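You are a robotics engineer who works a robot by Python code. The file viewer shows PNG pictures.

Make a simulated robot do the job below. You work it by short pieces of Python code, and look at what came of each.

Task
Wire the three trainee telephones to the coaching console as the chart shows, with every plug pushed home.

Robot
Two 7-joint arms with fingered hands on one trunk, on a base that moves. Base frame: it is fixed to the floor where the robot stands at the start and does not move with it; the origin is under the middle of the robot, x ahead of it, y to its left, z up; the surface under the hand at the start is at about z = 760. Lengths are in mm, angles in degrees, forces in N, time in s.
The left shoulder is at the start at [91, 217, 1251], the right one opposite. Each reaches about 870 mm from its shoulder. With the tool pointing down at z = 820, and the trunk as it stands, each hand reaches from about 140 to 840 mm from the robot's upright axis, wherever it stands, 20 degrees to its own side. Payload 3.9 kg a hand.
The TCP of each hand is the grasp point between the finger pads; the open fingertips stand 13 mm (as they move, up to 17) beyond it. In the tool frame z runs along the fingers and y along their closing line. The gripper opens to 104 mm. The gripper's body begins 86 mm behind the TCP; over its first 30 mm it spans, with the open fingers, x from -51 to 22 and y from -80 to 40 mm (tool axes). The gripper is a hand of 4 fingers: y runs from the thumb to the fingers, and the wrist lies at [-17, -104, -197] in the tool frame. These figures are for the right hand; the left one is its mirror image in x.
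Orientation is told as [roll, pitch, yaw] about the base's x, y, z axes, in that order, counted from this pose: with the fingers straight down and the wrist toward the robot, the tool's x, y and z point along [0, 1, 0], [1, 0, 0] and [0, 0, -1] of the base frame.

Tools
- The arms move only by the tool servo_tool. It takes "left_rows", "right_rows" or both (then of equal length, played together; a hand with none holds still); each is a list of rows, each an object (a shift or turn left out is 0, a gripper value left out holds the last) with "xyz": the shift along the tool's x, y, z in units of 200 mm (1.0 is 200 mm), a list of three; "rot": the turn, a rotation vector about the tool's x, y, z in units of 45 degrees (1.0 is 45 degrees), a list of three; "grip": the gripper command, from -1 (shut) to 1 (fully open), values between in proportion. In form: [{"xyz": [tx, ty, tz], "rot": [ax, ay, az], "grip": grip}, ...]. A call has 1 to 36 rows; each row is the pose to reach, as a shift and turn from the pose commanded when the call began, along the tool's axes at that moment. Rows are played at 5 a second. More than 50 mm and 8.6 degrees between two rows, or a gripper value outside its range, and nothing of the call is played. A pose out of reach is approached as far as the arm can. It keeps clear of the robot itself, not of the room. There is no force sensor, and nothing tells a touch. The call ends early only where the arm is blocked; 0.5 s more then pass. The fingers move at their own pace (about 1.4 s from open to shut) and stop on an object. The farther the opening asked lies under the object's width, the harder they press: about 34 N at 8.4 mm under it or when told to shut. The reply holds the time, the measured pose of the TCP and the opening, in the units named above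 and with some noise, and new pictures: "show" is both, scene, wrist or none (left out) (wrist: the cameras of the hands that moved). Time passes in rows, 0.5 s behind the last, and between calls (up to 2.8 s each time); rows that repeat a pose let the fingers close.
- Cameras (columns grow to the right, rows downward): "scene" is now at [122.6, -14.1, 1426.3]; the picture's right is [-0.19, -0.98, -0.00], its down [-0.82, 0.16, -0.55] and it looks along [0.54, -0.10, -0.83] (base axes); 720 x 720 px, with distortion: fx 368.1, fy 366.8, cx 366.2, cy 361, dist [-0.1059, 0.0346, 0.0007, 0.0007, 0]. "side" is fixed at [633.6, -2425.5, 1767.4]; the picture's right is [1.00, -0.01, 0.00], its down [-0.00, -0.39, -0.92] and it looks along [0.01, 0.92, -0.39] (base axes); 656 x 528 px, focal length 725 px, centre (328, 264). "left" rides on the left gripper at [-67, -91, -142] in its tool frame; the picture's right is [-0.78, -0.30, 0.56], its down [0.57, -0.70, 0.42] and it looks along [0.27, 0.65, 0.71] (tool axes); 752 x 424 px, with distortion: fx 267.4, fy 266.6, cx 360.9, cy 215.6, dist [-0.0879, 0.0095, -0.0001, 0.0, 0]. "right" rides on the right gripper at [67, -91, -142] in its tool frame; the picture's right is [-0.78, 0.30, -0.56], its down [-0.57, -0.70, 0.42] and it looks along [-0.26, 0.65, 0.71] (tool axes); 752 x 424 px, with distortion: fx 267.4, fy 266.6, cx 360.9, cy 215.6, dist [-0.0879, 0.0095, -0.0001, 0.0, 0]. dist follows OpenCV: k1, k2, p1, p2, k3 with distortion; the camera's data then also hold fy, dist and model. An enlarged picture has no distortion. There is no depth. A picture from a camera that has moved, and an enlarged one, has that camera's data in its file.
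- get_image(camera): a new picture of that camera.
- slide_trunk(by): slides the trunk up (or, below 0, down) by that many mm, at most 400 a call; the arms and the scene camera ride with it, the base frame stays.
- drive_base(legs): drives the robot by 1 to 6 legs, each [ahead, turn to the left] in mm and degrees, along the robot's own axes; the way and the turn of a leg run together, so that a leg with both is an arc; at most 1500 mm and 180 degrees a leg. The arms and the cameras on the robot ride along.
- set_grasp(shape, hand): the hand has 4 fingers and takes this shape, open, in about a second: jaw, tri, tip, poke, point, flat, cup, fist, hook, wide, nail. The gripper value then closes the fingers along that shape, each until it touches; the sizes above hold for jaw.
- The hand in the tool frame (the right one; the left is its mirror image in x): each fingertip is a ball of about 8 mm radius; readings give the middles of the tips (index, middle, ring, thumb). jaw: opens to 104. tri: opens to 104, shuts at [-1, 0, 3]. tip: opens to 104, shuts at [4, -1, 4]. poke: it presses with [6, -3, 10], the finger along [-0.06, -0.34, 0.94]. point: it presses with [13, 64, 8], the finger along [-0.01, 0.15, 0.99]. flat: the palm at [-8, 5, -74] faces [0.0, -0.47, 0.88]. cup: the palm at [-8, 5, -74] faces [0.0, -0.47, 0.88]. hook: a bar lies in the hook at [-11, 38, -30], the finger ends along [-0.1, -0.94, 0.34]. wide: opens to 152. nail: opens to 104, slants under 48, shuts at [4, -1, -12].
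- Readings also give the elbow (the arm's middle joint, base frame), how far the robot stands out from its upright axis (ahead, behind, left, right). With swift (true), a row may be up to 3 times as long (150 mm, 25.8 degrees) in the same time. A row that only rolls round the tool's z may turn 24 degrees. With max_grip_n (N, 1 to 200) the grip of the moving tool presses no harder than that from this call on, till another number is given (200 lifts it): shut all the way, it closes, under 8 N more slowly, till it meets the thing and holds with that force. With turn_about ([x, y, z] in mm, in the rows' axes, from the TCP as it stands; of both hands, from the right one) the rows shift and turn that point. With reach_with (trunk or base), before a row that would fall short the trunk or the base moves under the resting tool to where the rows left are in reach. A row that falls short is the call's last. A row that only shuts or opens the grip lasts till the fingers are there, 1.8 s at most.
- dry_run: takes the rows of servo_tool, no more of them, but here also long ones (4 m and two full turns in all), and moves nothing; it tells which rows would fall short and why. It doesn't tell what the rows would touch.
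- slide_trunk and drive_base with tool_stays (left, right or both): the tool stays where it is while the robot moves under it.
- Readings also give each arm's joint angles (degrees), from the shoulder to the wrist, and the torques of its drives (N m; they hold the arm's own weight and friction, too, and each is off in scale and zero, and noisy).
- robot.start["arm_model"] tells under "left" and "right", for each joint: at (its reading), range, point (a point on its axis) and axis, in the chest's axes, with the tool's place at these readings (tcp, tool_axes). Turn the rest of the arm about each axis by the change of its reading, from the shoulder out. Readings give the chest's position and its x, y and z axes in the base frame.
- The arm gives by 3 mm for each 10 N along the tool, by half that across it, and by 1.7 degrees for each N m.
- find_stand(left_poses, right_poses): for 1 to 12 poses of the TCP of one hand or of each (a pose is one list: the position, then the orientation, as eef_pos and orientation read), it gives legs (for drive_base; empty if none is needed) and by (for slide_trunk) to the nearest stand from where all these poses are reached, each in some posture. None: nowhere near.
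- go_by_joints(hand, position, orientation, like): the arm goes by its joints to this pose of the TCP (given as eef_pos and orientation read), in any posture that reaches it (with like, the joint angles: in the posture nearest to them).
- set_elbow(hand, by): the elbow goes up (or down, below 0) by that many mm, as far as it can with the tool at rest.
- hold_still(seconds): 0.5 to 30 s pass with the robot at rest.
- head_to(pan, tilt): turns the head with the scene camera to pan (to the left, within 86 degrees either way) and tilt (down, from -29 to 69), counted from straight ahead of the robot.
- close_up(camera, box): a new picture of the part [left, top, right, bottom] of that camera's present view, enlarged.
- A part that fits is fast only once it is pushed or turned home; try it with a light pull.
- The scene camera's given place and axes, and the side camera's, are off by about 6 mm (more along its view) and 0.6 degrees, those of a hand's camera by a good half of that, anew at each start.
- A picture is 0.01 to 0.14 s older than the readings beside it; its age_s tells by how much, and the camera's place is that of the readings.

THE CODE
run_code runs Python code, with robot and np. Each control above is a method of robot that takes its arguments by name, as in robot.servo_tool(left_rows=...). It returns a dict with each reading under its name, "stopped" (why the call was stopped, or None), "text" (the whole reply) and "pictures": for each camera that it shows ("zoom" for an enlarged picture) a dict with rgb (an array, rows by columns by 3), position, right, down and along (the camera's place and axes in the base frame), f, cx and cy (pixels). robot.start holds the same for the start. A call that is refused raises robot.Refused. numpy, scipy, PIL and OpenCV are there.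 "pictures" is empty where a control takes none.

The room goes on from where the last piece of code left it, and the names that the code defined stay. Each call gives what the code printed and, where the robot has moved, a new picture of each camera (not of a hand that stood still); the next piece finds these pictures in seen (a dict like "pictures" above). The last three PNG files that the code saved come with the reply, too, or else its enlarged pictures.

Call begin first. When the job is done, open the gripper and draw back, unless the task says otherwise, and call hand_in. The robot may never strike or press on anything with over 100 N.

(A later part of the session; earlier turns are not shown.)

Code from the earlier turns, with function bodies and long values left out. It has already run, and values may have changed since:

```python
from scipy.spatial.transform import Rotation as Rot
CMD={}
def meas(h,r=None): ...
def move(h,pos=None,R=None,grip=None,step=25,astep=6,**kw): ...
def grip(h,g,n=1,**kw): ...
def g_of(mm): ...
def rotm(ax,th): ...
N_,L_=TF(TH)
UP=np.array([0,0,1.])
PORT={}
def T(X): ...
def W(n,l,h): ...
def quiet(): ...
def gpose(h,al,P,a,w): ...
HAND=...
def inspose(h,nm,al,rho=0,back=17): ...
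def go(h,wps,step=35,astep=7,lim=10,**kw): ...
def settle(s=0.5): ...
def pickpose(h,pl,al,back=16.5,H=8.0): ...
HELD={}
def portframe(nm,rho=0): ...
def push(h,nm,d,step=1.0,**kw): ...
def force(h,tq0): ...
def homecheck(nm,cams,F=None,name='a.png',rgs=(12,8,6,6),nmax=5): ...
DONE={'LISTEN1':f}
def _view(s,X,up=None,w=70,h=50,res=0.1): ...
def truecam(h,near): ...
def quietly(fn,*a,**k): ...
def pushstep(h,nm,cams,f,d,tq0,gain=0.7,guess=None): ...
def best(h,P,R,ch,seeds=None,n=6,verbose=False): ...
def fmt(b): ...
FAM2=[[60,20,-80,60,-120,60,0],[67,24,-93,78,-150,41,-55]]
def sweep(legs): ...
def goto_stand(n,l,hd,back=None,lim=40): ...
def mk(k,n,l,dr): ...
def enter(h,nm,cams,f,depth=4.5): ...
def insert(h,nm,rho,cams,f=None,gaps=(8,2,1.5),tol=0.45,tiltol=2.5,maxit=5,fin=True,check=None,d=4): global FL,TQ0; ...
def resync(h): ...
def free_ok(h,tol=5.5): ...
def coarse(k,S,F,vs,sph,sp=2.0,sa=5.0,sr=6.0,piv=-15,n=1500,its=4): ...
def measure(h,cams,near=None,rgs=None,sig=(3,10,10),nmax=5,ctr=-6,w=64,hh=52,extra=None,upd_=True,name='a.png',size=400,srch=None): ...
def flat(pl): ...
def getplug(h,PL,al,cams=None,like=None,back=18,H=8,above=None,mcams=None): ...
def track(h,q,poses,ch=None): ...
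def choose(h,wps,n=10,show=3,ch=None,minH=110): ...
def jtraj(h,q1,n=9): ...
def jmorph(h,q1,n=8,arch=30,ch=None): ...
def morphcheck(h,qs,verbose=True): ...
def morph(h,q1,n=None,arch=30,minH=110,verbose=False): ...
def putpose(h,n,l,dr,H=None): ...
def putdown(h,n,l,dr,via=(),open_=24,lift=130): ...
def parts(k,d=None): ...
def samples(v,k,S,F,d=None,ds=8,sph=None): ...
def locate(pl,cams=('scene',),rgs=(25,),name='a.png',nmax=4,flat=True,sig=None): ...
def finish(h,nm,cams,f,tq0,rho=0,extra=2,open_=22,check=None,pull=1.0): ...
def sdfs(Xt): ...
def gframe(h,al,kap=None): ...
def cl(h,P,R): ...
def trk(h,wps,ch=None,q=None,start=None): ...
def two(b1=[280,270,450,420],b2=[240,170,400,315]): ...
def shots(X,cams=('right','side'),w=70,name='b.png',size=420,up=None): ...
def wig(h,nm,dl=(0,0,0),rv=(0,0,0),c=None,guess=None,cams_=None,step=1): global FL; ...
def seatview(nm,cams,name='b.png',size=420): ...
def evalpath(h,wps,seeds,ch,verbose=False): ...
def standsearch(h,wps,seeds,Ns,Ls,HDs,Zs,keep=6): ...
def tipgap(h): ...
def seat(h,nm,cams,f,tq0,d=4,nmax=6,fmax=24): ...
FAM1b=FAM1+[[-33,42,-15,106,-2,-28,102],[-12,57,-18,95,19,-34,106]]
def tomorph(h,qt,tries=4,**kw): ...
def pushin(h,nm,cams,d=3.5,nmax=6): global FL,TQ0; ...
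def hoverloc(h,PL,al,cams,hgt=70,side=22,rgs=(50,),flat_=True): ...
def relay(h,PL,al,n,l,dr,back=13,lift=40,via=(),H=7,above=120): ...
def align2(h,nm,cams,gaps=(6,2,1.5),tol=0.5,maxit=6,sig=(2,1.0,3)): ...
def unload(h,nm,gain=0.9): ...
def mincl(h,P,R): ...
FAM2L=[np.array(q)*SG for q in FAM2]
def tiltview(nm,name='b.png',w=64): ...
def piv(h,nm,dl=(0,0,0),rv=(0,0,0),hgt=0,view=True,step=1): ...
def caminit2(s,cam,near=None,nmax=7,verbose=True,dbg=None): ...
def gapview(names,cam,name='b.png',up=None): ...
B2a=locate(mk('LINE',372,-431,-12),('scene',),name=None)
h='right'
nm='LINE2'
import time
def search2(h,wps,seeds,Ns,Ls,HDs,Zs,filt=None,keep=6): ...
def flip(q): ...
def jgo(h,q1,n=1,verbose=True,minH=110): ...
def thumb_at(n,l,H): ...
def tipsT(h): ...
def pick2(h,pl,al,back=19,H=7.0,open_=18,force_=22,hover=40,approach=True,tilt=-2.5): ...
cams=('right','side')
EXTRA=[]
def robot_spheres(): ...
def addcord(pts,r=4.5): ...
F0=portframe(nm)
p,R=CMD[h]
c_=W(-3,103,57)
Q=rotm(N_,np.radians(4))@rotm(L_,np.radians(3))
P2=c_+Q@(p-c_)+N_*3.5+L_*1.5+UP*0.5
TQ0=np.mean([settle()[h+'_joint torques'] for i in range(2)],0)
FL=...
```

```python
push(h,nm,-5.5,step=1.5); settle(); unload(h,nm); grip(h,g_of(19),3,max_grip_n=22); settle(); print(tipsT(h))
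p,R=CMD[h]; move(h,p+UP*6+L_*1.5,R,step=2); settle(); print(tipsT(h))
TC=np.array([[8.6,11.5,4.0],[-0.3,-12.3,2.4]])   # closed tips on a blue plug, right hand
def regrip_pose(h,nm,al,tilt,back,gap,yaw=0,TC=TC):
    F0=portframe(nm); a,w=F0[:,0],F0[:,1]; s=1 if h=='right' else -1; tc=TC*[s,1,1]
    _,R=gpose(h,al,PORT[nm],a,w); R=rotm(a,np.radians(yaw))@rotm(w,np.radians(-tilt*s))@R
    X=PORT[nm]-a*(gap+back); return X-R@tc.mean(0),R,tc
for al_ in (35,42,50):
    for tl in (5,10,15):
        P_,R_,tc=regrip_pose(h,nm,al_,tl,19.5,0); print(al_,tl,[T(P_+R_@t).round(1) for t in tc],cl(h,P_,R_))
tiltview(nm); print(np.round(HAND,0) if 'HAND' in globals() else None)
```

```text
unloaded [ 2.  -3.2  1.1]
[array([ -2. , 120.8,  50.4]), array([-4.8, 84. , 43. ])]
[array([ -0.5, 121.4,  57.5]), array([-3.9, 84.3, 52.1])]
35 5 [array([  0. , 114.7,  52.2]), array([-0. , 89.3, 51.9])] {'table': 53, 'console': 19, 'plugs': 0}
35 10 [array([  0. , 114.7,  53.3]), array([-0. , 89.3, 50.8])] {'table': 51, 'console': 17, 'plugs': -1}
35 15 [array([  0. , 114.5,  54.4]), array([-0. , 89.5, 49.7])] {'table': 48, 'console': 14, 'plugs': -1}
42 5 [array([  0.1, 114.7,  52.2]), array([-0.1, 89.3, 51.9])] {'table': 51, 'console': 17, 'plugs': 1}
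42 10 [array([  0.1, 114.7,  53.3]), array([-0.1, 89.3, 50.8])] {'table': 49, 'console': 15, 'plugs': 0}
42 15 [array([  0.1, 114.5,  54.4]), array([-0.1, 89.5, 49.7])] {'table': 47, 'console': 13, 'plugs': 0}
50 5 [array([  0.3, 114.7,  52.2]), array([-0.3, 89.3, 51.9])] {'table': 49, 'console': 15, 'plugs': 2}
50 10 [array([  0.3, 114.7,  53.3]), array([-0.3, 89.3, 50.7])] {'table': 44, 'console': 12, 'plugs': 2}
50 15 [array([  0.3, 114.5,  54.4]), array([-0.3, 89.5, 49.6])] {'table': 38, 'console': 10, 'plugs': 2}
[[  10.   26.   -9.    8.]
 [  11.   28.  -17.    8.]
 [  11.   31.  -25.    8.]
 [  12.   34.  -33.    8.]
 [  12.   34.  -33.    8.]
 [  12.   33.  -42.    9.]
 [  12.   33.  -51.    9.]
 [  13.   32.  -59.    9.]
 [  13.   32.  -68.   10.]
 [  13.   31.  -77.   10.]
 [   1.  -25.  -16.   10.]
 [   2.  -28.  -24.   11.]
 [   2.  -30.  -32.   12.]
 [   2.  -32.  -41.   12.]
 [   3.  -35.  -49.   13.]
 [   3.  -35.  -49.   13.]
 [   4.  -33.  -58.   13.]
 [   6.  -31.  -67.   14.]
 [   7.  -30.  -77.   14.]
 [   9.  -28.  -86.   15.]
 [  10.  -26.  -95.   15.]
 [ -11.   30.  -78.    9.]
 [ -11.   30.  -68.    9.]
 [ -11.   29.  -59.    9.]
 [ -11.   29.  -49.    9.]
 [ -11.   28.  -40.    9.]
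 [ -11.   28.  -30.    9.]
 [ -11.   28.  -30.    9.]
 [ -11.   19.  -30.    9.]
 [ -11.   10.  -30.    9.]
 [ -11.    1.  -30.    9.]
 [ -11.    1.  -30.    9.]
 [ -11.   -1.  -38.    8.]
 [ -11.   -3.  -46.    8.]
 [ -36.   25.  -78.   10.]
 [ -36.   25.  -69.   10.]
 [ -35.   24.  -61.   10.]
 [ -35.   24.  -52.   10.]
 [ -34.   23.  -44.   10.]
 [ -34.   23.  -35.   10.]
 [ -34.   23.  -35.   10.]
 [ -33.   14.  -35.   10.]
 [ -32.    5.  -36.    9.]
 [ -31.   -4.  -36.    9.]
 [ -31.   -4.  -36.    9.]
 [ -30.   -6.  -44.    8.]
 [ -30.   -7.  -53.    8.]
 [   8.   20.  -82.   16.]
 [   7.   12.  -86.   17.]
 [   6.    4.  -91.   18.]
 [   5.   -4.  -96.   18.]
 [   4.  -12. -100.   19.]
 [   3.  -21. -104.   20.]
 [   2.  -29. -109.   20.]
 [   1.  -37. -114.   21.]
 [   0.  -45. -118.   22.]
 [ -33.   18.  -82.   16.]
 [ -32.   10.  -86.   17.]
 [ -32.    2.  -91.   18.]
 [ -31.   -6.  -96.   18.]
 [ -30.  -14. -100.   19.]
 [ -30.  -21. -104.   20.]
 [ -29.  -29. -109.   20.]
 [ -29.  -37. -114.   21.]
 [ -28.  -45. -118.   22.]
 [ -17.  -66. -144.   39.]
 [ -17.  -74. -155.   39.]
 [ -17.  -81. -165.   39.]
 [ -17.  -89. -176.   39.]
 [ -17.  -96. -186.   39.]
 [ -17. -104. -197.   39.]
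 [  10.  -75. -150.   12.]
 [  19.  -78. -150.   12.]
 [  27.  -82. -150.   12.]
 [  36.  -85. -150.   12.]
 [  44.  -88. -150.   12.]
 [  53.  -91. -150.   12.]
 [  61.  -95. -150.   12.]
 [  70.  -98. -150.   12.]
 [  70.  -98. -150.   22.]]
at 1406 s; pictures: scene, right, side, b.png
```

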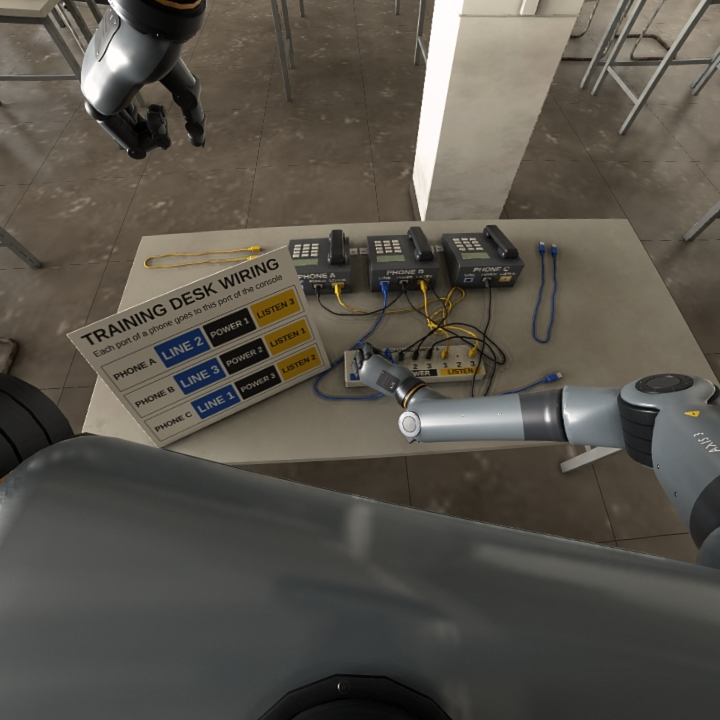

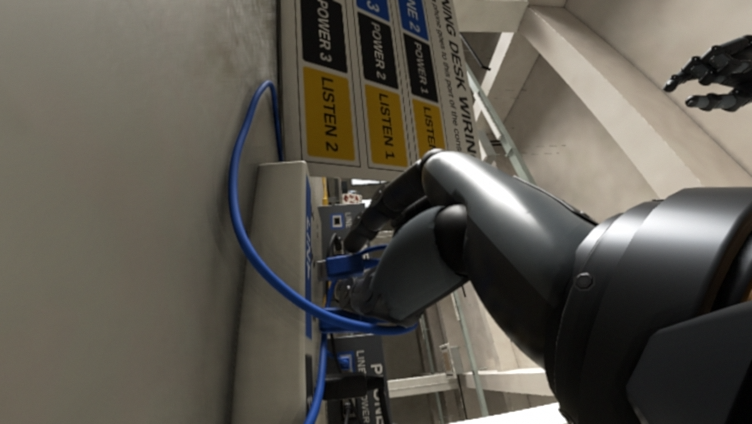

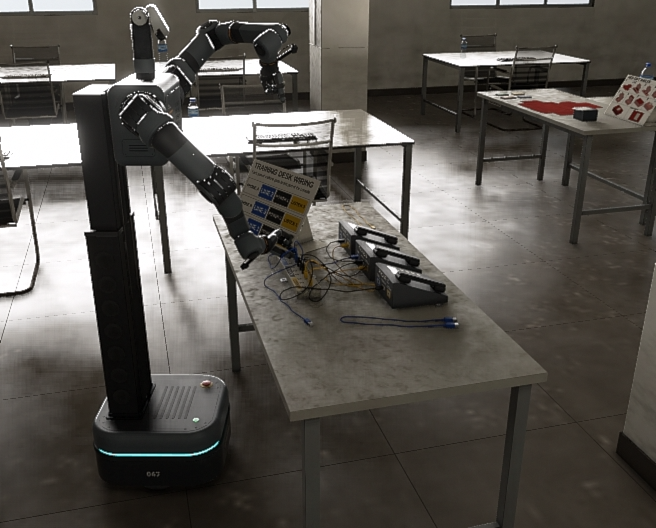

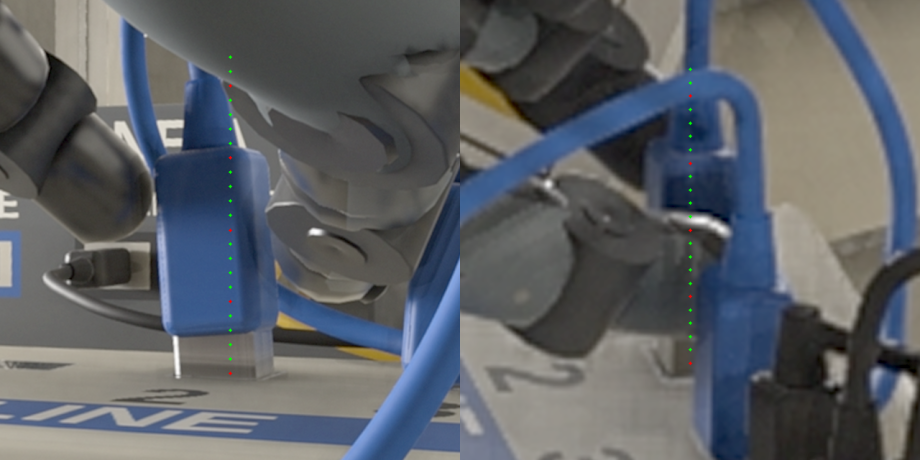

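```python
P_,R_,tc=regrip_pose(h,nm,46,14,20.3,5.4); P_=P_+L_*1.0-N_*0.5
print(np.degrees(Rot.from_matrix(CMD[h][1].T@R_).magnitude()),T(P_).round(1),T(CMD[h][0]).round(1)); trk(h,[(P_,R_)])
move(h,P_,R_,step=1.5,astep=2); settle(); print(tipsT(h),(meas(h)[0]-P_).round(1))
grip(h,-1,3,max_grip_n=24); settle(); print(tipsT(h),tipgap(h))
TQ0=np.mean([settle()[h+'_joint torques'] for i in range(2)],0)
g=wig(h,nm,dl=(0,-1,0),guess=5.5); print(tipsT(h)); tiltview(nm)
```

```text
12.651205621213135 [  0.  100.9  63. ] [ -2.8 101.2  58.4]
[  0. 101.  63.] q [  52.   28. -106.   85.  105.   34.  -77.] m 41 clr 94 body 165 other 305
[array([ -0. , 122.5,  64.8]), array([-3.3, 87.5, 55. ])] [-2.   1.7  1.9]
[array([ -1.4, 115.1,  61.1]), array([-1.6, 89.7, 56.5])] 9.85207922005501
F [ 0.5 -0.7 -1. ] | LINE2 tip depth 7.60  lateral -0.54 0.26  tilt 1.8 1.2 roll -2.6  shoulder gap 5.49 | lag -1.4 tcp off [-0.8 -0.   1. ] tips [[8.7, 10.1, 3.9], [-0.3, -14.1, 2.6]] 8.6 [(63, 0.5), (15, 0.7)] {'table': 53, 'console': 19, 'plugs': 2}
[array([ -0.7, 114.3,  60.5]), array([-1. , 88.9, 55.9])]
at 1412 s; pictures: scene, right, side, a.png, b.png
```

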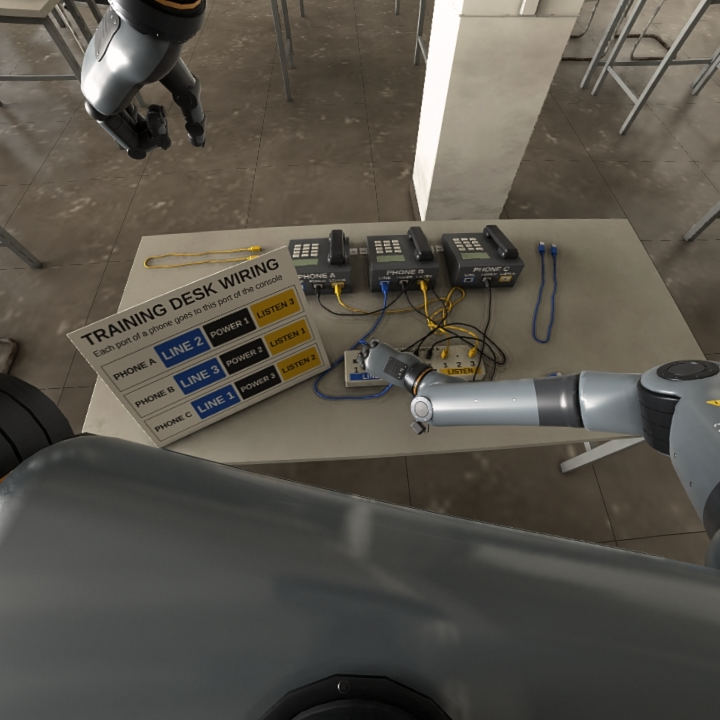

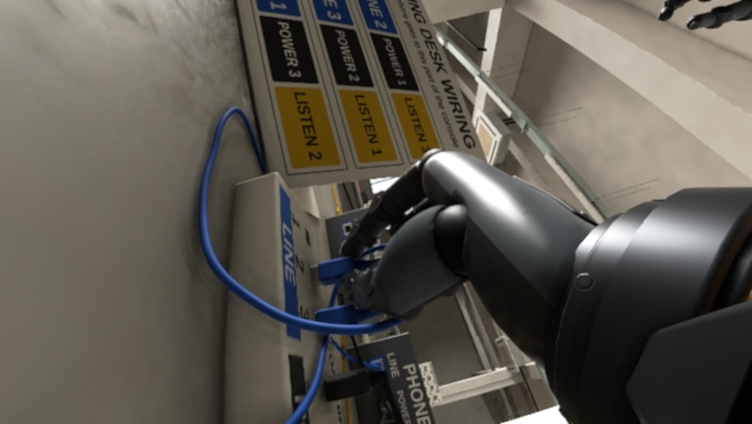

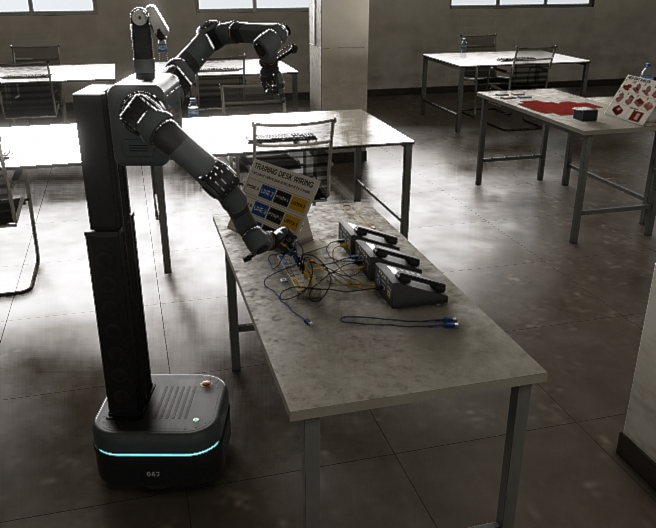

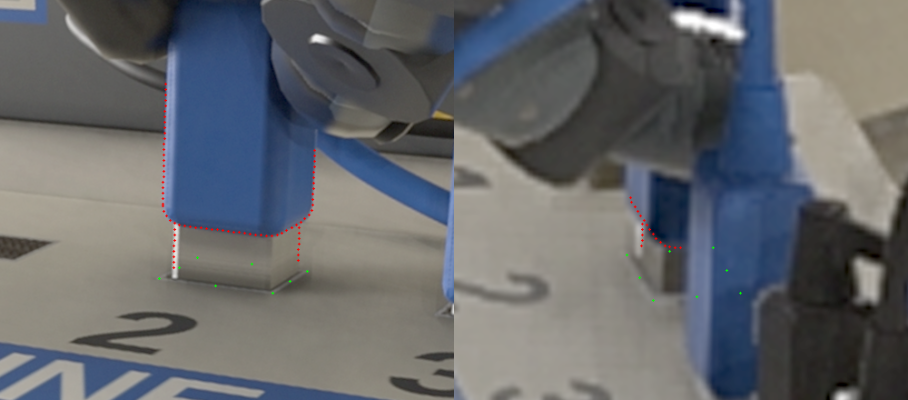

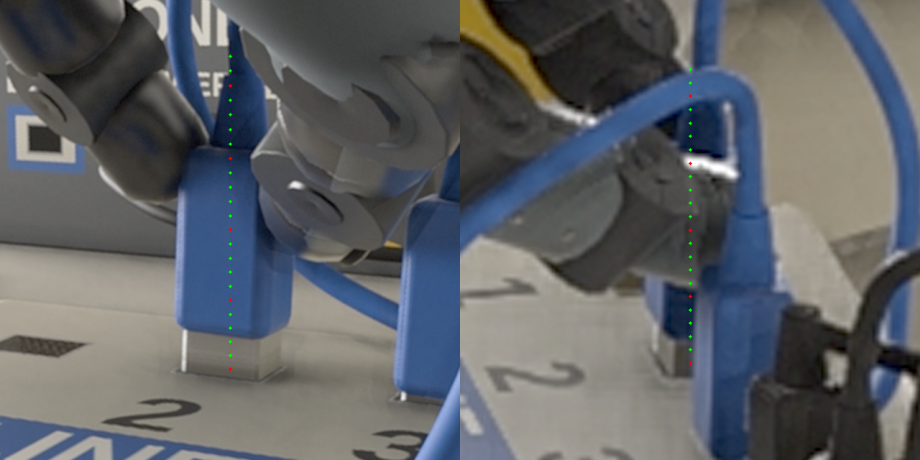

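```python
for i in range(5):
    FL=pushstep(h,nm,cams,FL,3.0,TQ0,gain=0.7); print(tipsT(h))
    if FL['gap']<0.5 or FL['force'][0]>20 or tipgap(h)<5: break
tiltview(nm)
```

```text
push 3.0 lat [0.5 0.3] F [ 3.2 -0.1 -1.8] | LINE2 tip depth 7.55  lateral -0.78 0.30  tilt -0.0 -0.5 roll -4.6  shoulder gap 5.55 | lag 1.7 tcp off [-3.1  0.7  2.6] tips [[8.7, 10.1, 3.9], [-3.3, -11.4, 1.6]] 6.2 [(65, 0.4), (17, 0.6)]
[array([ -1.9, 116.3,  59.9]), array([-0.3, 91.6, 58.9])]
push 3.0 lat [-0.  -0.1] F [ 7.5 -2.2 -1. ] | LINE2 tip depth 7.76  lateral -0.83 0.37  tilt 1.3 -1.9 roll -3.9  shoulder gap 5.33 | lag 4.5 tcp off [-3.3  2.1  3.3] tips [[8.7, 10.1, 3.9], [-4.2, -10.6, 2.1]] 6.1 [(57, 0.5), (15, 0.3)]
[array([ -3.3, 116.9,  57.1]), array([-0.5, 92.6, 56.6])]
push 3.0 lat [ 0.3 -0.5] F [10.5 -3.2 -0.2] | LINE2 tip depth 7.89  lateral -0.37 -0.20  tilt 1.8 -3.9 roll -3.0  shoulder gap 5.18 | lag 7.3 tcp off [-4.9  2.4  2. ] tips [[8.3, 11.3, 5.3], [-4.4, -10.0, 0.2]] 6.1 [(53, 0.4), (13, 0.3)]
[array([ -2.4, 116.2,  55.6]), array([-2.3, 90.9, 56.8])]
push 3.0 lat [ 0.4 -1. ] F [13.6 -4.5 -0.5] | LINE2 tip depth 8.34  lateral -0.66 0.08  tilt 2.4 -4.7 roll -2.7  shoulder gap 4.70 | lag 9.8 tcp off [-7.2  0.3  2.2] tips [[8.2, 12.3, 4.4], [-6.7, -8.4, 1.5]] 4.8 [(58, 0.3), (10, 0.4)]
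[array([ -1.1, 116.1,  56. ]), array([ 2.2, 90.7, 57.3])]
push 3.0 lat [ 0.6 -1.1] F [14.2 -2.6 -2.6] | LINE2 tip depth 8.43  lateral -0.84 -0.04  tilt 1.5 -4.7 roll -1.7  shoulder gap 4.63 | lag 12.8 tcp off [-6.7  1.7  4.3] tips [[8.2, 12.3, 4.4], [-6.8, -5.8, -0.4]] 4.0 [(45, 0.2), (10, 0.3)]
[array([ -3.1, 117. ,  52.5]), array([-0.5, 93.5, 56.3])]
at 1421 s; pictures: scene, right, side, a.png, b.png
```

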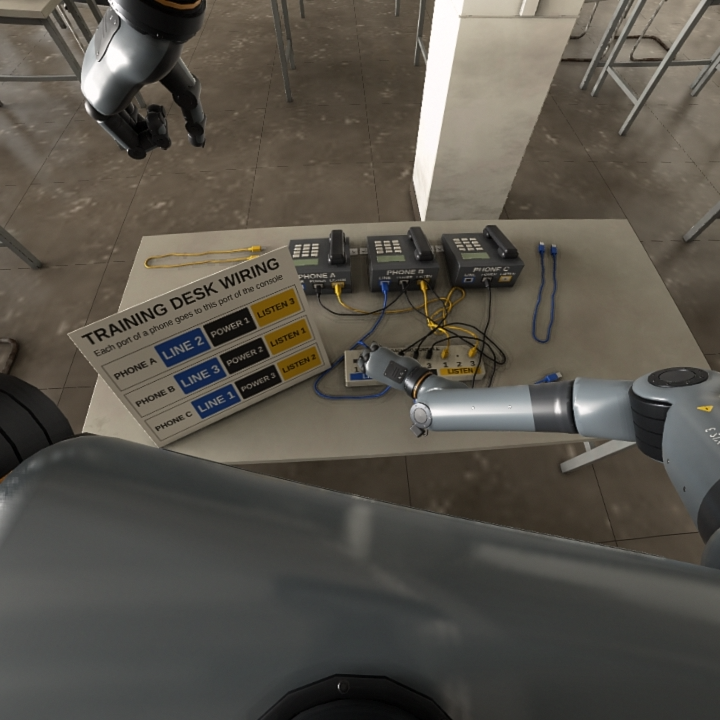

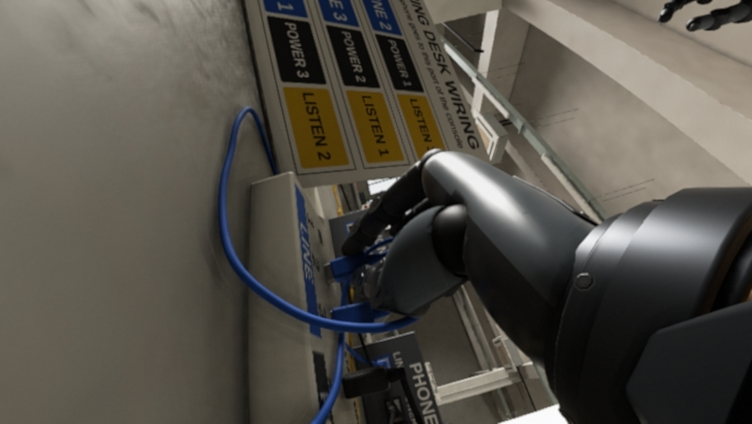

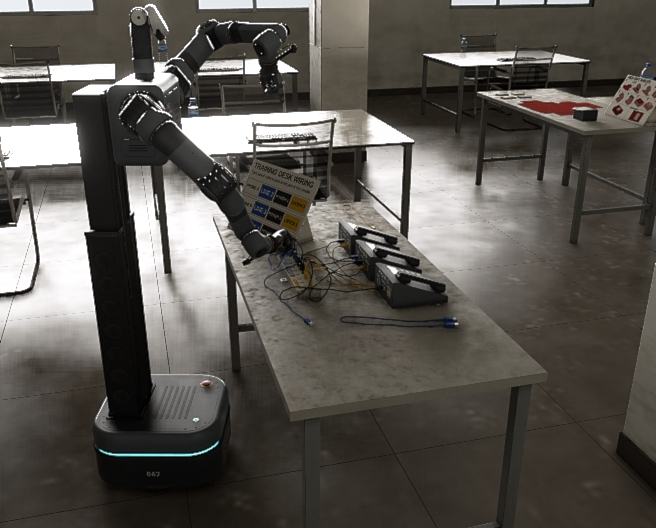

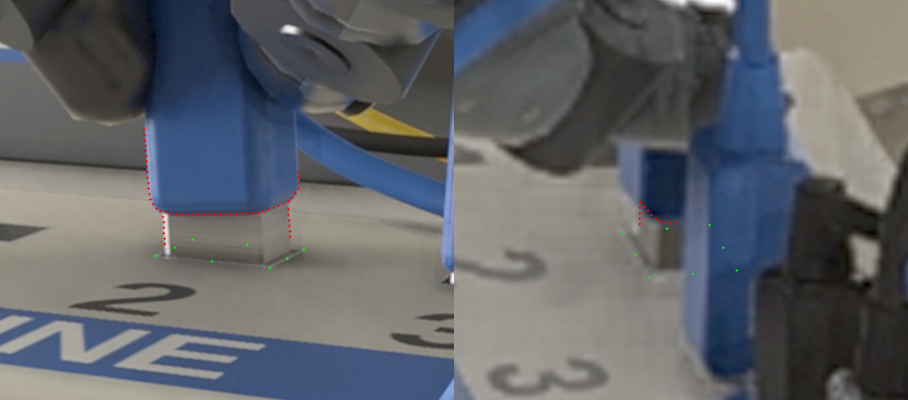

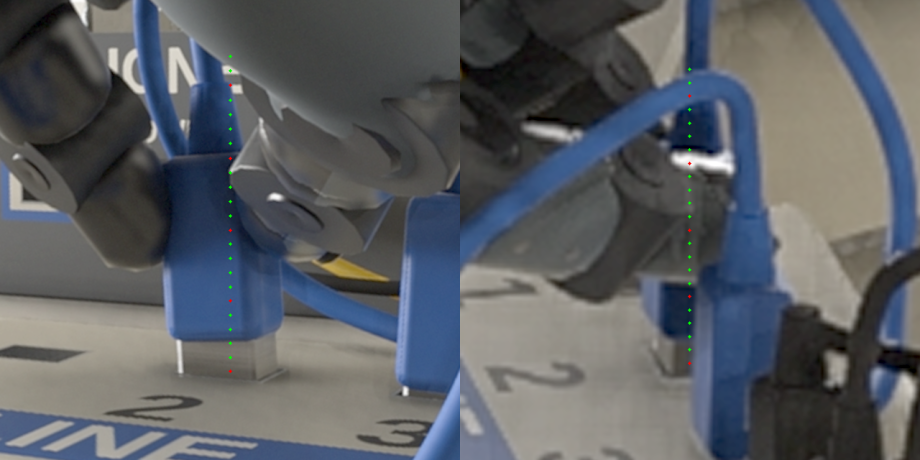

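```python
push(h,nm,-7,step=1.5); settle(); unload(h,nm); push(h,nm,-2); grip(h,g_of(17),3,max_grip_n=22); settle(); print(tipsT(h))
TB=np.array([[7.9,9.0,4.0],[-0.3,-9.0,2.5]])
P_,R_,tc=regrip_pose(h,nm,42,5,33.5,4.7,TC=TB); P_=P_+L_*1.5
move(h,CMD[h][0]+UP*12+L_*1.0,CMD[h][1],step=2); move(h,P_,R_,step=2,astep=2); settle(); print(tipsT(h),(meas(h)[0]-P_).round(1),cl(h,P_,R_))
tiltview(nm,'c.png',w=80)
grip(h,-1,3,max_grip_n=12); settle(); print(tipsT(h),tipgap(h))
TQ0=np.mean([settle()[h+'_joint torques'] for i in range(2)],0)
g=wig(h,nm,dl=(0,-1.5,0),guess=4.7); print(tipsT(h)); tiltview(nm,w=80)
```

```text
unloaded [ 0.7  1.1 -1.7]
[array([ -2.6, 119.5,  56.6]), array([-4.7, 86.6, 47.2])]
[array([  1.3, 121.2,  73.3]), array([-0.8, 87.1, 69.1])] [0.2 1.7 1. ] {'console': 35, 'plugs': 7}
[array([  0.1, 113.4,  72. ]), array([ 2. , 95.8, 72. ])] 1.7101665717745291
F [-0.9  1.3 -1.3] | LINE2 tip depth 8.21  lateral -0.66 0.16  tilt 0.3 -0.3 roll -4.8  shoulder gap 4.89 | lag -13.8 tcp off [-2.3  1.8  1.3] tips [[6.7, 7.6, 3.2], [-1.1, -8.3, 3.2]] 0.1 [(76, 0.2), (37, 0.2)] {'console': 38, 'plugs': 9}
[array([ -2.1, 111.4,  73.5]), array([-0.3, 93.8, 73.5])]
at 1435 s; pictures: scene, right, side, c.png, a.png, b.png
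```

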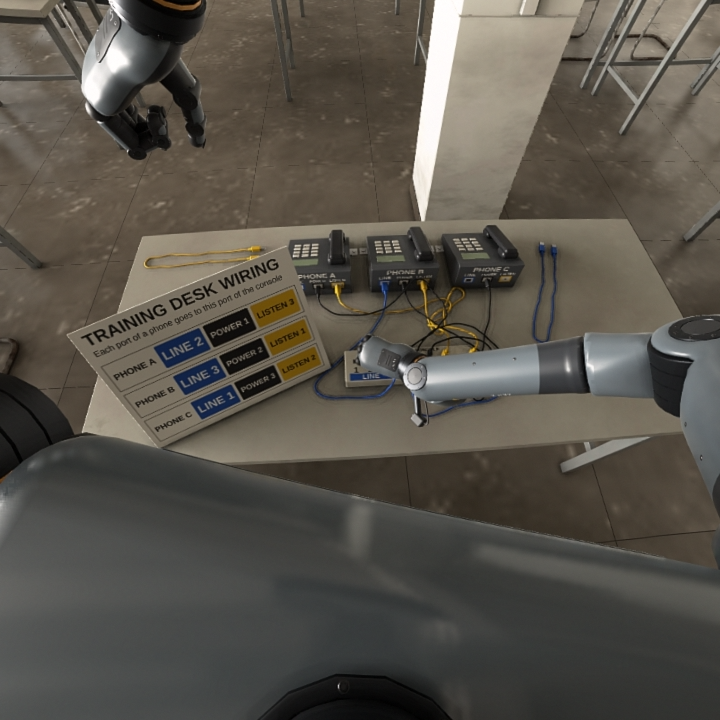

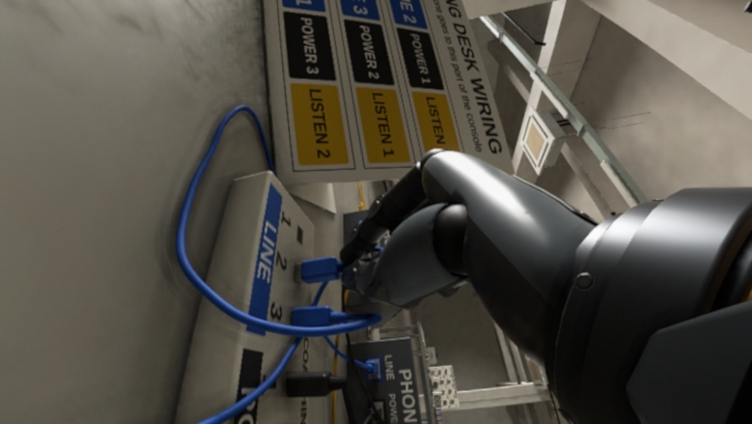

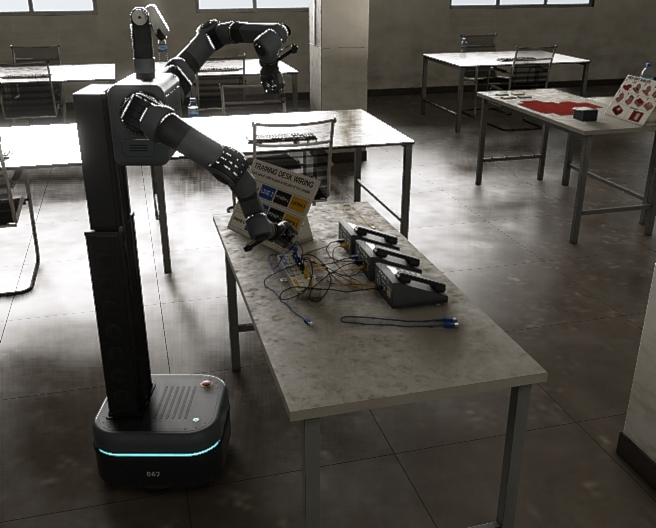

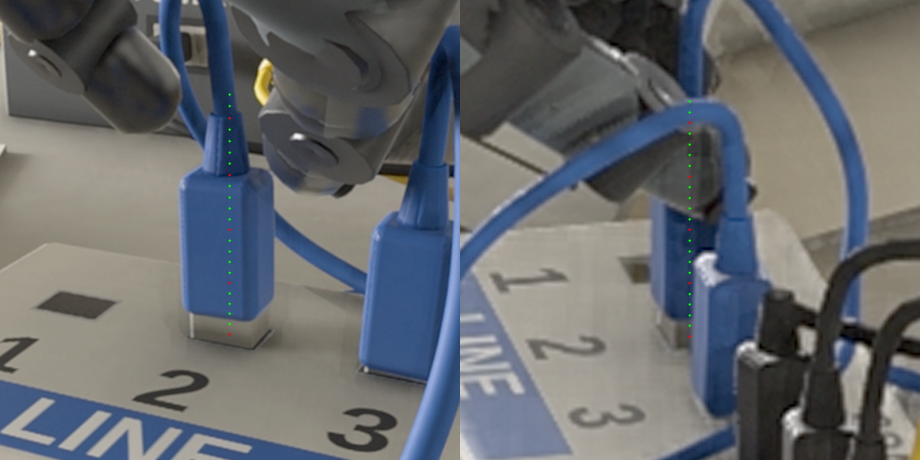

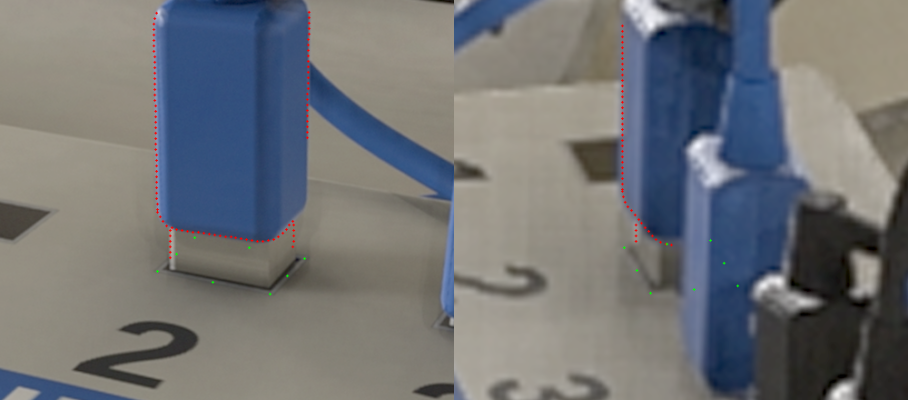

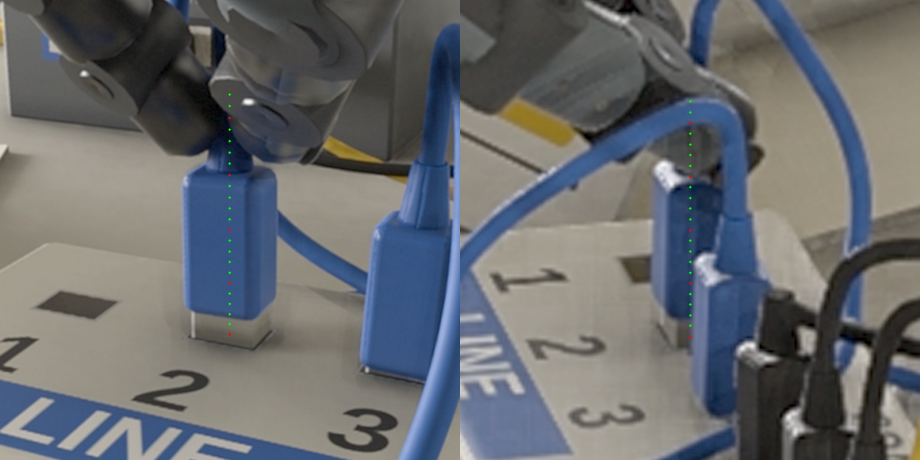

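```python
for i in range(7):
    FL=pushstep(h,nm,cams,FL,2.5,TQ0,gain=0.7); print(tipsT(h))
    if FL['gap']<0.5 or FL['force'][0]>21: break
tiltview(nm,w=80)
```

```text
push 2.5 lat [ 0.1 -0.1] F [ 4.1  1.  -0.8] | LINE2 tip depth 8.16  lateral -0.21 0.10  tilt 1.7 -0.8 roll -5.3  shoulder gap 4.93 | lag -11.3 tcp off [-2.1 -0.  -0.3] tips [[6.7, 7.6, 3.2], [-2.3, -6.9, 2.9]] 0.1 [(74, 0.3), (34, 0.3)]
[array([ -0.4, 109.7,  70.8]), array([ 2.4, 93. , 72.2])]
push 2.5 lat [ 0.4 -0.2] F [ 5.8  0.2 -1. ] | LINE2 tip depth 8.22  lateral -0.03 -0.06  tilt 2.7 -1.7 roll -4.5  shoulder gap 4.86 | lag -8.8 tcp off [-4.2  1.1  2.7] tips [[6.7, 7.6, 3.2], [-2.7, -7.0, 2.1]] 0.1 [(75, 0.4), (36, 0.6)]
[array([ -1.9, 112.6,  70.4]), array([ 0.6, 95.5, 72.6])]
push 2.5 lat [ 0.7 -0.4] F [ 8.7 -0.1 -1. ] | LINE2 tip depth 8.39  lateral -0.25 0.09  tilt 2.3 -1.6 roll -5.2  shoulder gap 4.70 | lag -6.5 tcp off [-5.3 -0.3  3.2] tips [[8.0, 6.7, 4.3], [-4.0, -5.7, 1.9]] 0.1 [(75, 0.3), (34, 0.7)]
[array([ -1.6, 112.4,  67.2]), array([ 2.5, 96.3, 72.5])]
push 2.5 lat [ 0.5 -0.4] F [10.8  0.  -1.5] | LINE2 tip depth 8.58  lateral -0.68 0.47  tilt 1.3 -1.0 roll -5.9  shoulder gap 4.51 | lag -4.2 tcp off [-7.1  1.6  2.1] tips [[8.0, 6.7, 4.3], [-4.0, -5.7, 1.9]] 0.1 [(72, 0.3), (34, 0.6)]
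[array([ -4. , 110.9,  66.5]), array([-0. , 94.9, 71.8])]
push 2.5 lat [ 0.3 -0.2] F [13.   0.5 -2.4] | LINE2 tip depth 9.16  lateral -0.22 -0.21  tilt 1.8 -3.3 roll -3.9  shoulder gap 3.91 | lag -2.3 tcp off [-7.7  0.3  4.2] tips [[7.4, 6.8, 4.3], [-4.5, -5.3, 2.7]] 0.1 [(75, 0.2), (32, 0.1)]
[array([ -2.6, 112.6,  65. ]), array([ 2. , 96.9, 69.7])]
push 2.5 lat [ 0.4 -0.8] F [10.9 -0.4 -2.3] | LINE2 tip depth 12.97  lateral -0.25 0.01  tilt 1.4 -1.9 roll -5.5  shoulder gap 0.12 | lag -3.6 tcp off [-6.2  1.3  4.4] tips [[7.4, 6.8, 4.3], [-4.6, -5.0, 1.5]] 0.1 [(49, 0.1), (30, 0.0)]
[array([ -4. , 112.1,  61. ]), array([-0.1, 96.5, 66.8])]
at 1445 s; pictures: scene, right, side, a.png, b.png
```

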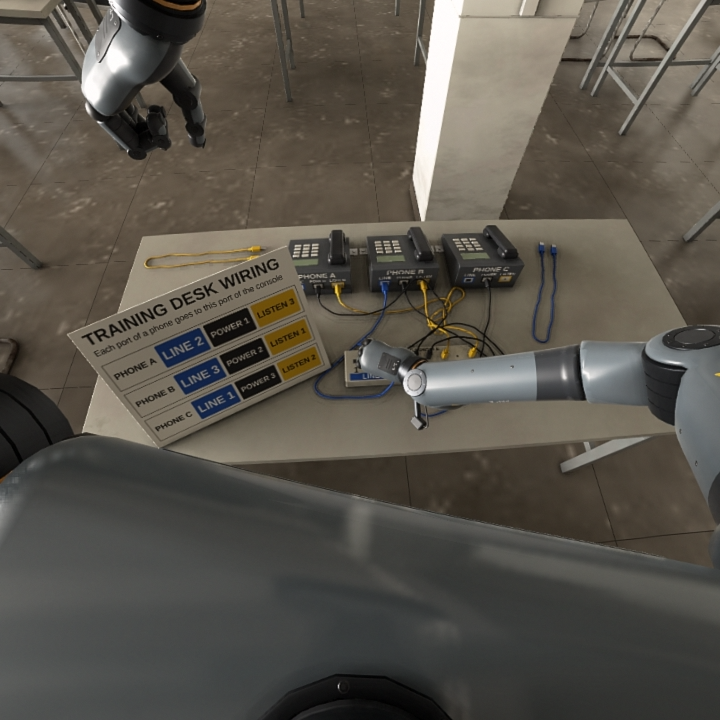

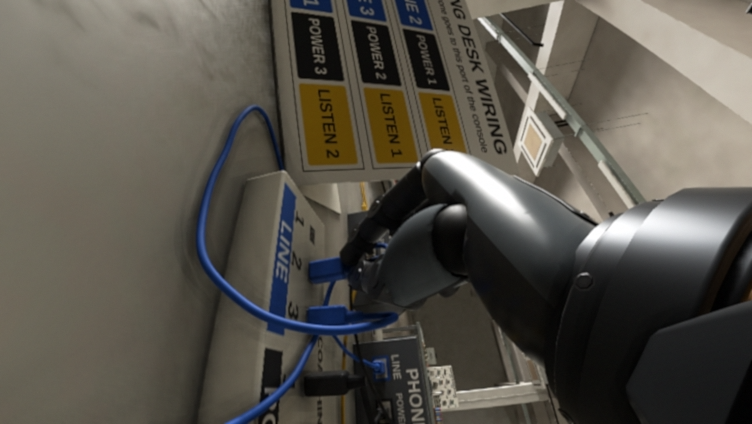

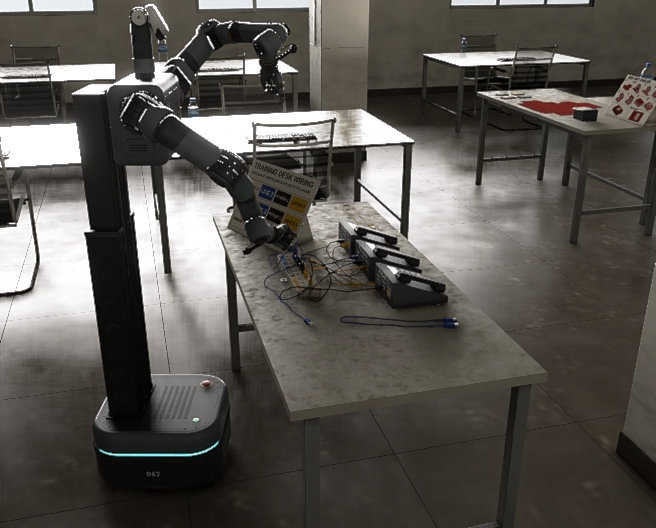

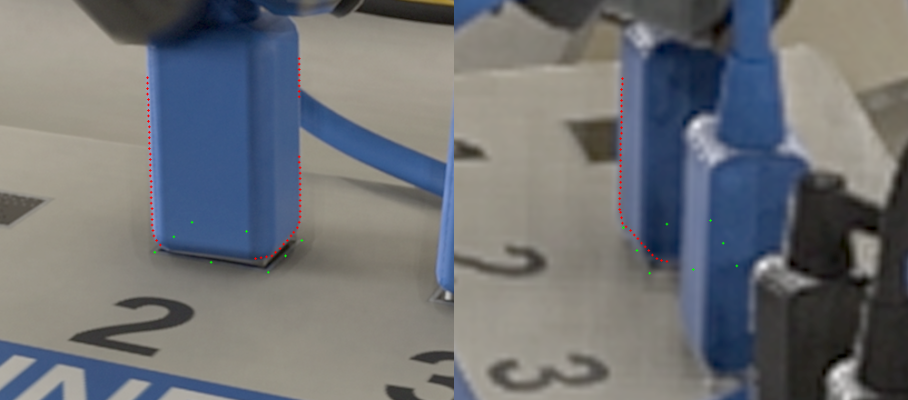

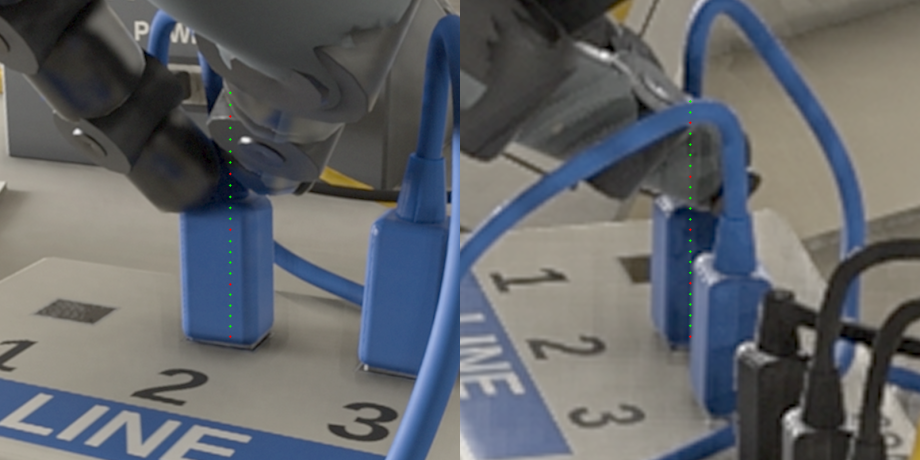

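```python
push(h,nm,3.5); settle(); print((F0.T@force(h,TQ0)).round(1)); gapview(['LINE2','LINE3'],'right','c.png')
push(h,nm,-8,step=1.5); settle(); unload(h,nm); print((F0.T@force(h,TQ0)).round(1))
grip(h,g_of(17),3,max_grip_n=22); HELD[h]=None; p,R=CMD[h]
move(h,p+UP*6+L_*1,R,step=3); move(h,p-N_*22+UP*18+L_*3,R,step=6); settle()
DONE[nm]=None; g=homecheck(nm,('right','side'),name=None); DONE[nm]=dict(S=g['S'],F=g['F'])
g=homecheck('LINE3',('right','side'),name=None)
gapview(['LINE2','LINE3','POWER1','POWER2'],'right')
```

```text
[16.8 -0.8 -2.2]
unloaded [ 3.9 -1.2 -0.3]
[ 3.9 -1.2 -0.3]
LINE2 tip depth 12.78  lateral 0.19 0.04  tilt 2.2 -2.3 roll -3.0  shoulder gap 0.30
[(89, 0.0), (79, 0.3)]
LINE3 tip depth 14.26  lateral -0.92 -0.91  tilt -0.2 -2.3 roll -9.1  shoulder gap -1.17
[(51, 0.5), (73, 0.1)]
at 1453 s; pictures: scene, right, side, c.png, b.png
```

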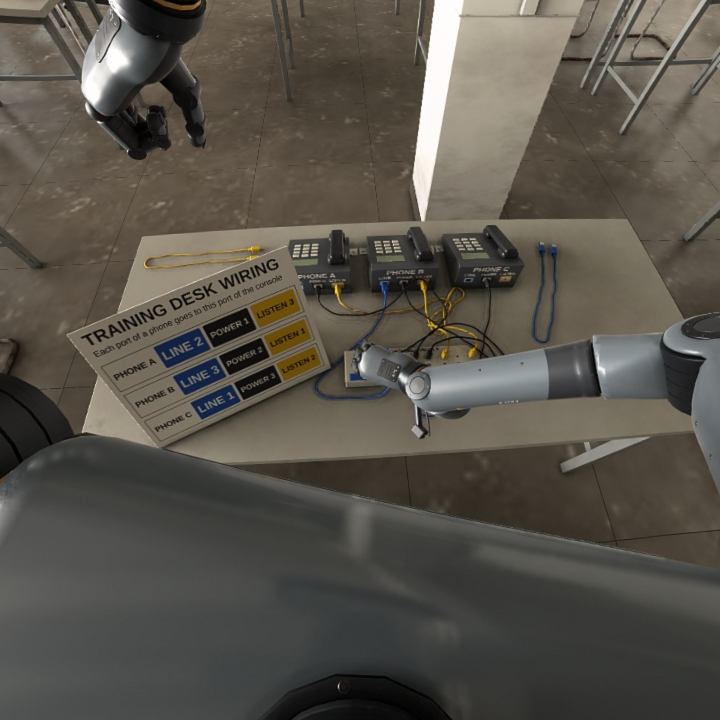

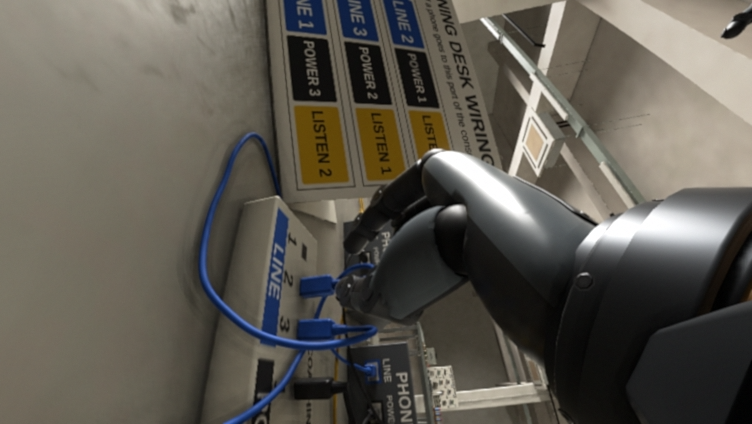

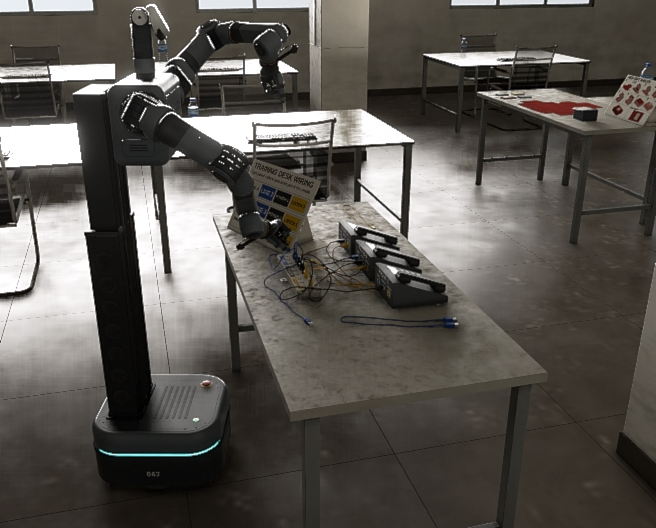

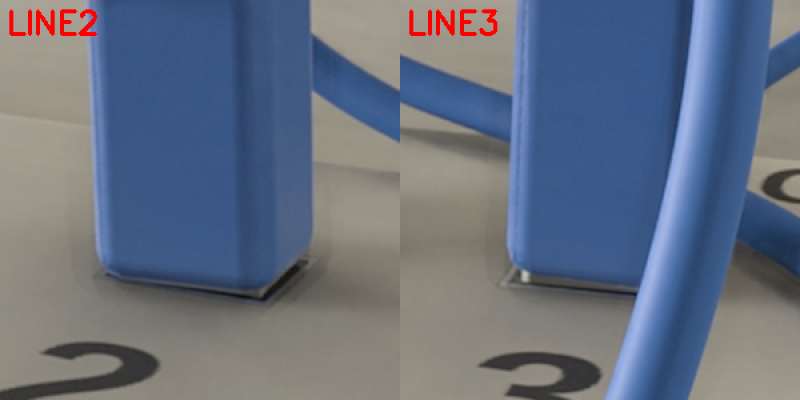

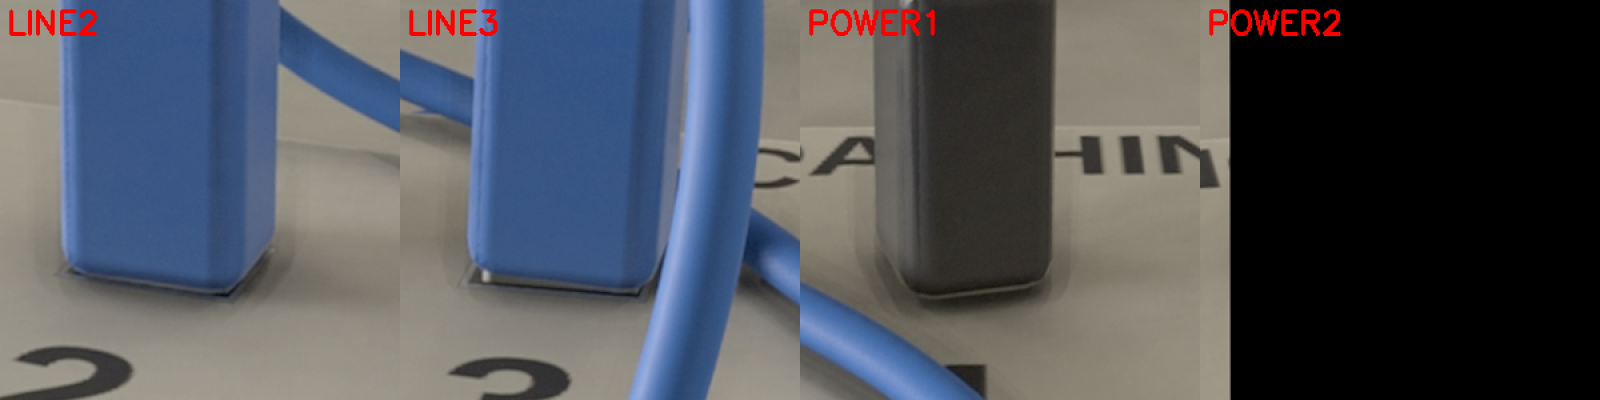

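```python
p,R=CMD[h]; r=go(h,[(p-N_*40+UP*50,R),(p-N_*70+UP*150-L_*60,R)]); settle(); EXTRA.clear()
def paths(hh,pl,nm_,al):
    P,R=pickpose(hh,flat(pl),al,19,7); Pi,Ri=inspose(hh,nm_,al,0,19)
    return [(P+UP*80,R),(P,R),(P+UP*60-N_*150,R),(Pi-N_*70+UP*90,Ri),(Pi-N_*30,Ri),(Pi,Ri)]
t=time.time()
print('left'); rl=search2('left',paths('left',B2a,'CLINE',60),[FAM2L[0]],(-420,-520),(-420,-560,-700),(-15,0,15),(1150,1230)); print(time.time()-t)
print('right'); rr=search2('right',paths('right',B2a,'CLINE',58),[FAM2[0],[60,30,-115,60,60,-70,-150],FAM1b[3]],(-420,),(0,-150,-300),(-15,0,15,30),(1180,1260),keep=10); print(time.time()-t)
for al_ in (55,60,65): print(al_,'left',cl('left',*inspose('left','CLINE',al_,0,19)),'right',cl('right',*inspose('right','CLINE',al_,0,19)))
quiet()
```

```text
left
(-420, -560, -15, 1150) sc 28 ([84, 51, -99, 61, -112, 75, -26], [81, 89, -115, 94, -119, 64, -11]) m 28 clr 100 body 226
(-420, -700, -15, 1230) sc 28 ([70, 60, -95, 58, -118, 61, -31], [61, 86, -111, 70, -115, 41, -22]) m 28 clr 104 body 233
(-420, -700, -15, 1150) sc 26 ([76, 69, -93, 67, -116, 68, -35], [68, 98, -108, 80, -114, 49, -29]) m 26 clr 105 body 252
(-420, -560, -15, 1230) sc 18 ([76, 43, -100, 51, -114, 68, -24], [73, 78, -117, 84, -121, 56, -4]) m 18 clr 96 body 201
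(-420, -700, 0, 1150) sc 18 ([83, 41, -97, 46, -112, 66, -42], [79, 75, -111, 70, -112, 53, -32]) m 18 clr 104 body 207
(-420, -420, -15, 1150) sc 6 ([87, 26, -100, 38, -107, 79, -26], [86, 72, -115, 96, -114, 75, 3]) m 6 clr 93 body 182
3.7889106273651123
right
(-420, 0, 15, 1180) sc 3 ([68, 64, -93, 42, -110, 69, -30], [72, 61, -95, 90, -122, 85, 7]) m 8 clr 6 body 230
(-420, -300, 30, 1180) sc 3 ([75, 61, -98, 57, -105, 85, -3], [78, 31, -97, 59, -107, 94, 16]) m 11 clr 6 body 208
(-420, 0, 30, 1180) sc 3 ([52, 88, -84, 56, -107, 65, -27], [53, 83, -82, 103, -125, 86, 10]) m 19 clr 5 body 203
(-420, -150, 30, 1180) sc 3 ([65, 79, -91, 64, -111, 78, -11], [68, 59, -91, 88, -118, 93, 17]) m 10 clr 5 body 239
(-420, -300, 30, 1260) sc 3 ([67, 52, -97, 44, -107, 79, -3], [70, 22, -97, 44, -112, 87, 13]) m 3 clr 5 body 185
(-420, -150, 15, 1180) sc 3 ([76, 53, -98, 47, -109, 78, -17], [79, 35, -99, 72, -114, 90, 12]) m 14 clr 5 body 214
(-420, -150, 30, 1260) sc 3 ([58, 69, -92, 53, -110, 71, -10], [63, 50, -93, 77, -121, 86, 19]) m 17 clr 5 body 235
(-420, 0, 30, 1260) sc 0 ([47, 77, -87, 43, -105, 58, -26], [51, 73, -89, 91, -129, 78, 15]) m 0 clr 6 body 202
(-420, -300, 30, 1180) sc -5 ([76, 63, -104, 80, 75, -86, -162], [78, 34, -102, 82, 75, -95, -143]) m 9 clr -10 body 211
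(-420, -300, 30, 1260) sc -7 ([67, 54, -103, 68, 72, -80, -161], [69, 25, -102, 68, 69, -90, -146]) m 7 clr -13 body 189
10.549264669418335
55 left {'table': 35, 'B': 55, 'C': 17, 'plugs': 13} right {'table': 35, 'B': 53, 'C': 17, 'plugs': 8}
60 left {'table': 40, 'B': 54, 'C': 15, 'plugs': 13} right {'table': 40, 'B': 51, 'C': 15, 'plugs': 8}
65 left {'table': 40, 'B': 52, 'C': 13, 'plugs': 13} right {'table': 40, 'B': 48, 'C': 13, 'plugs': 8}
at 1455 s; pictures: scene, right, side, n.png
```

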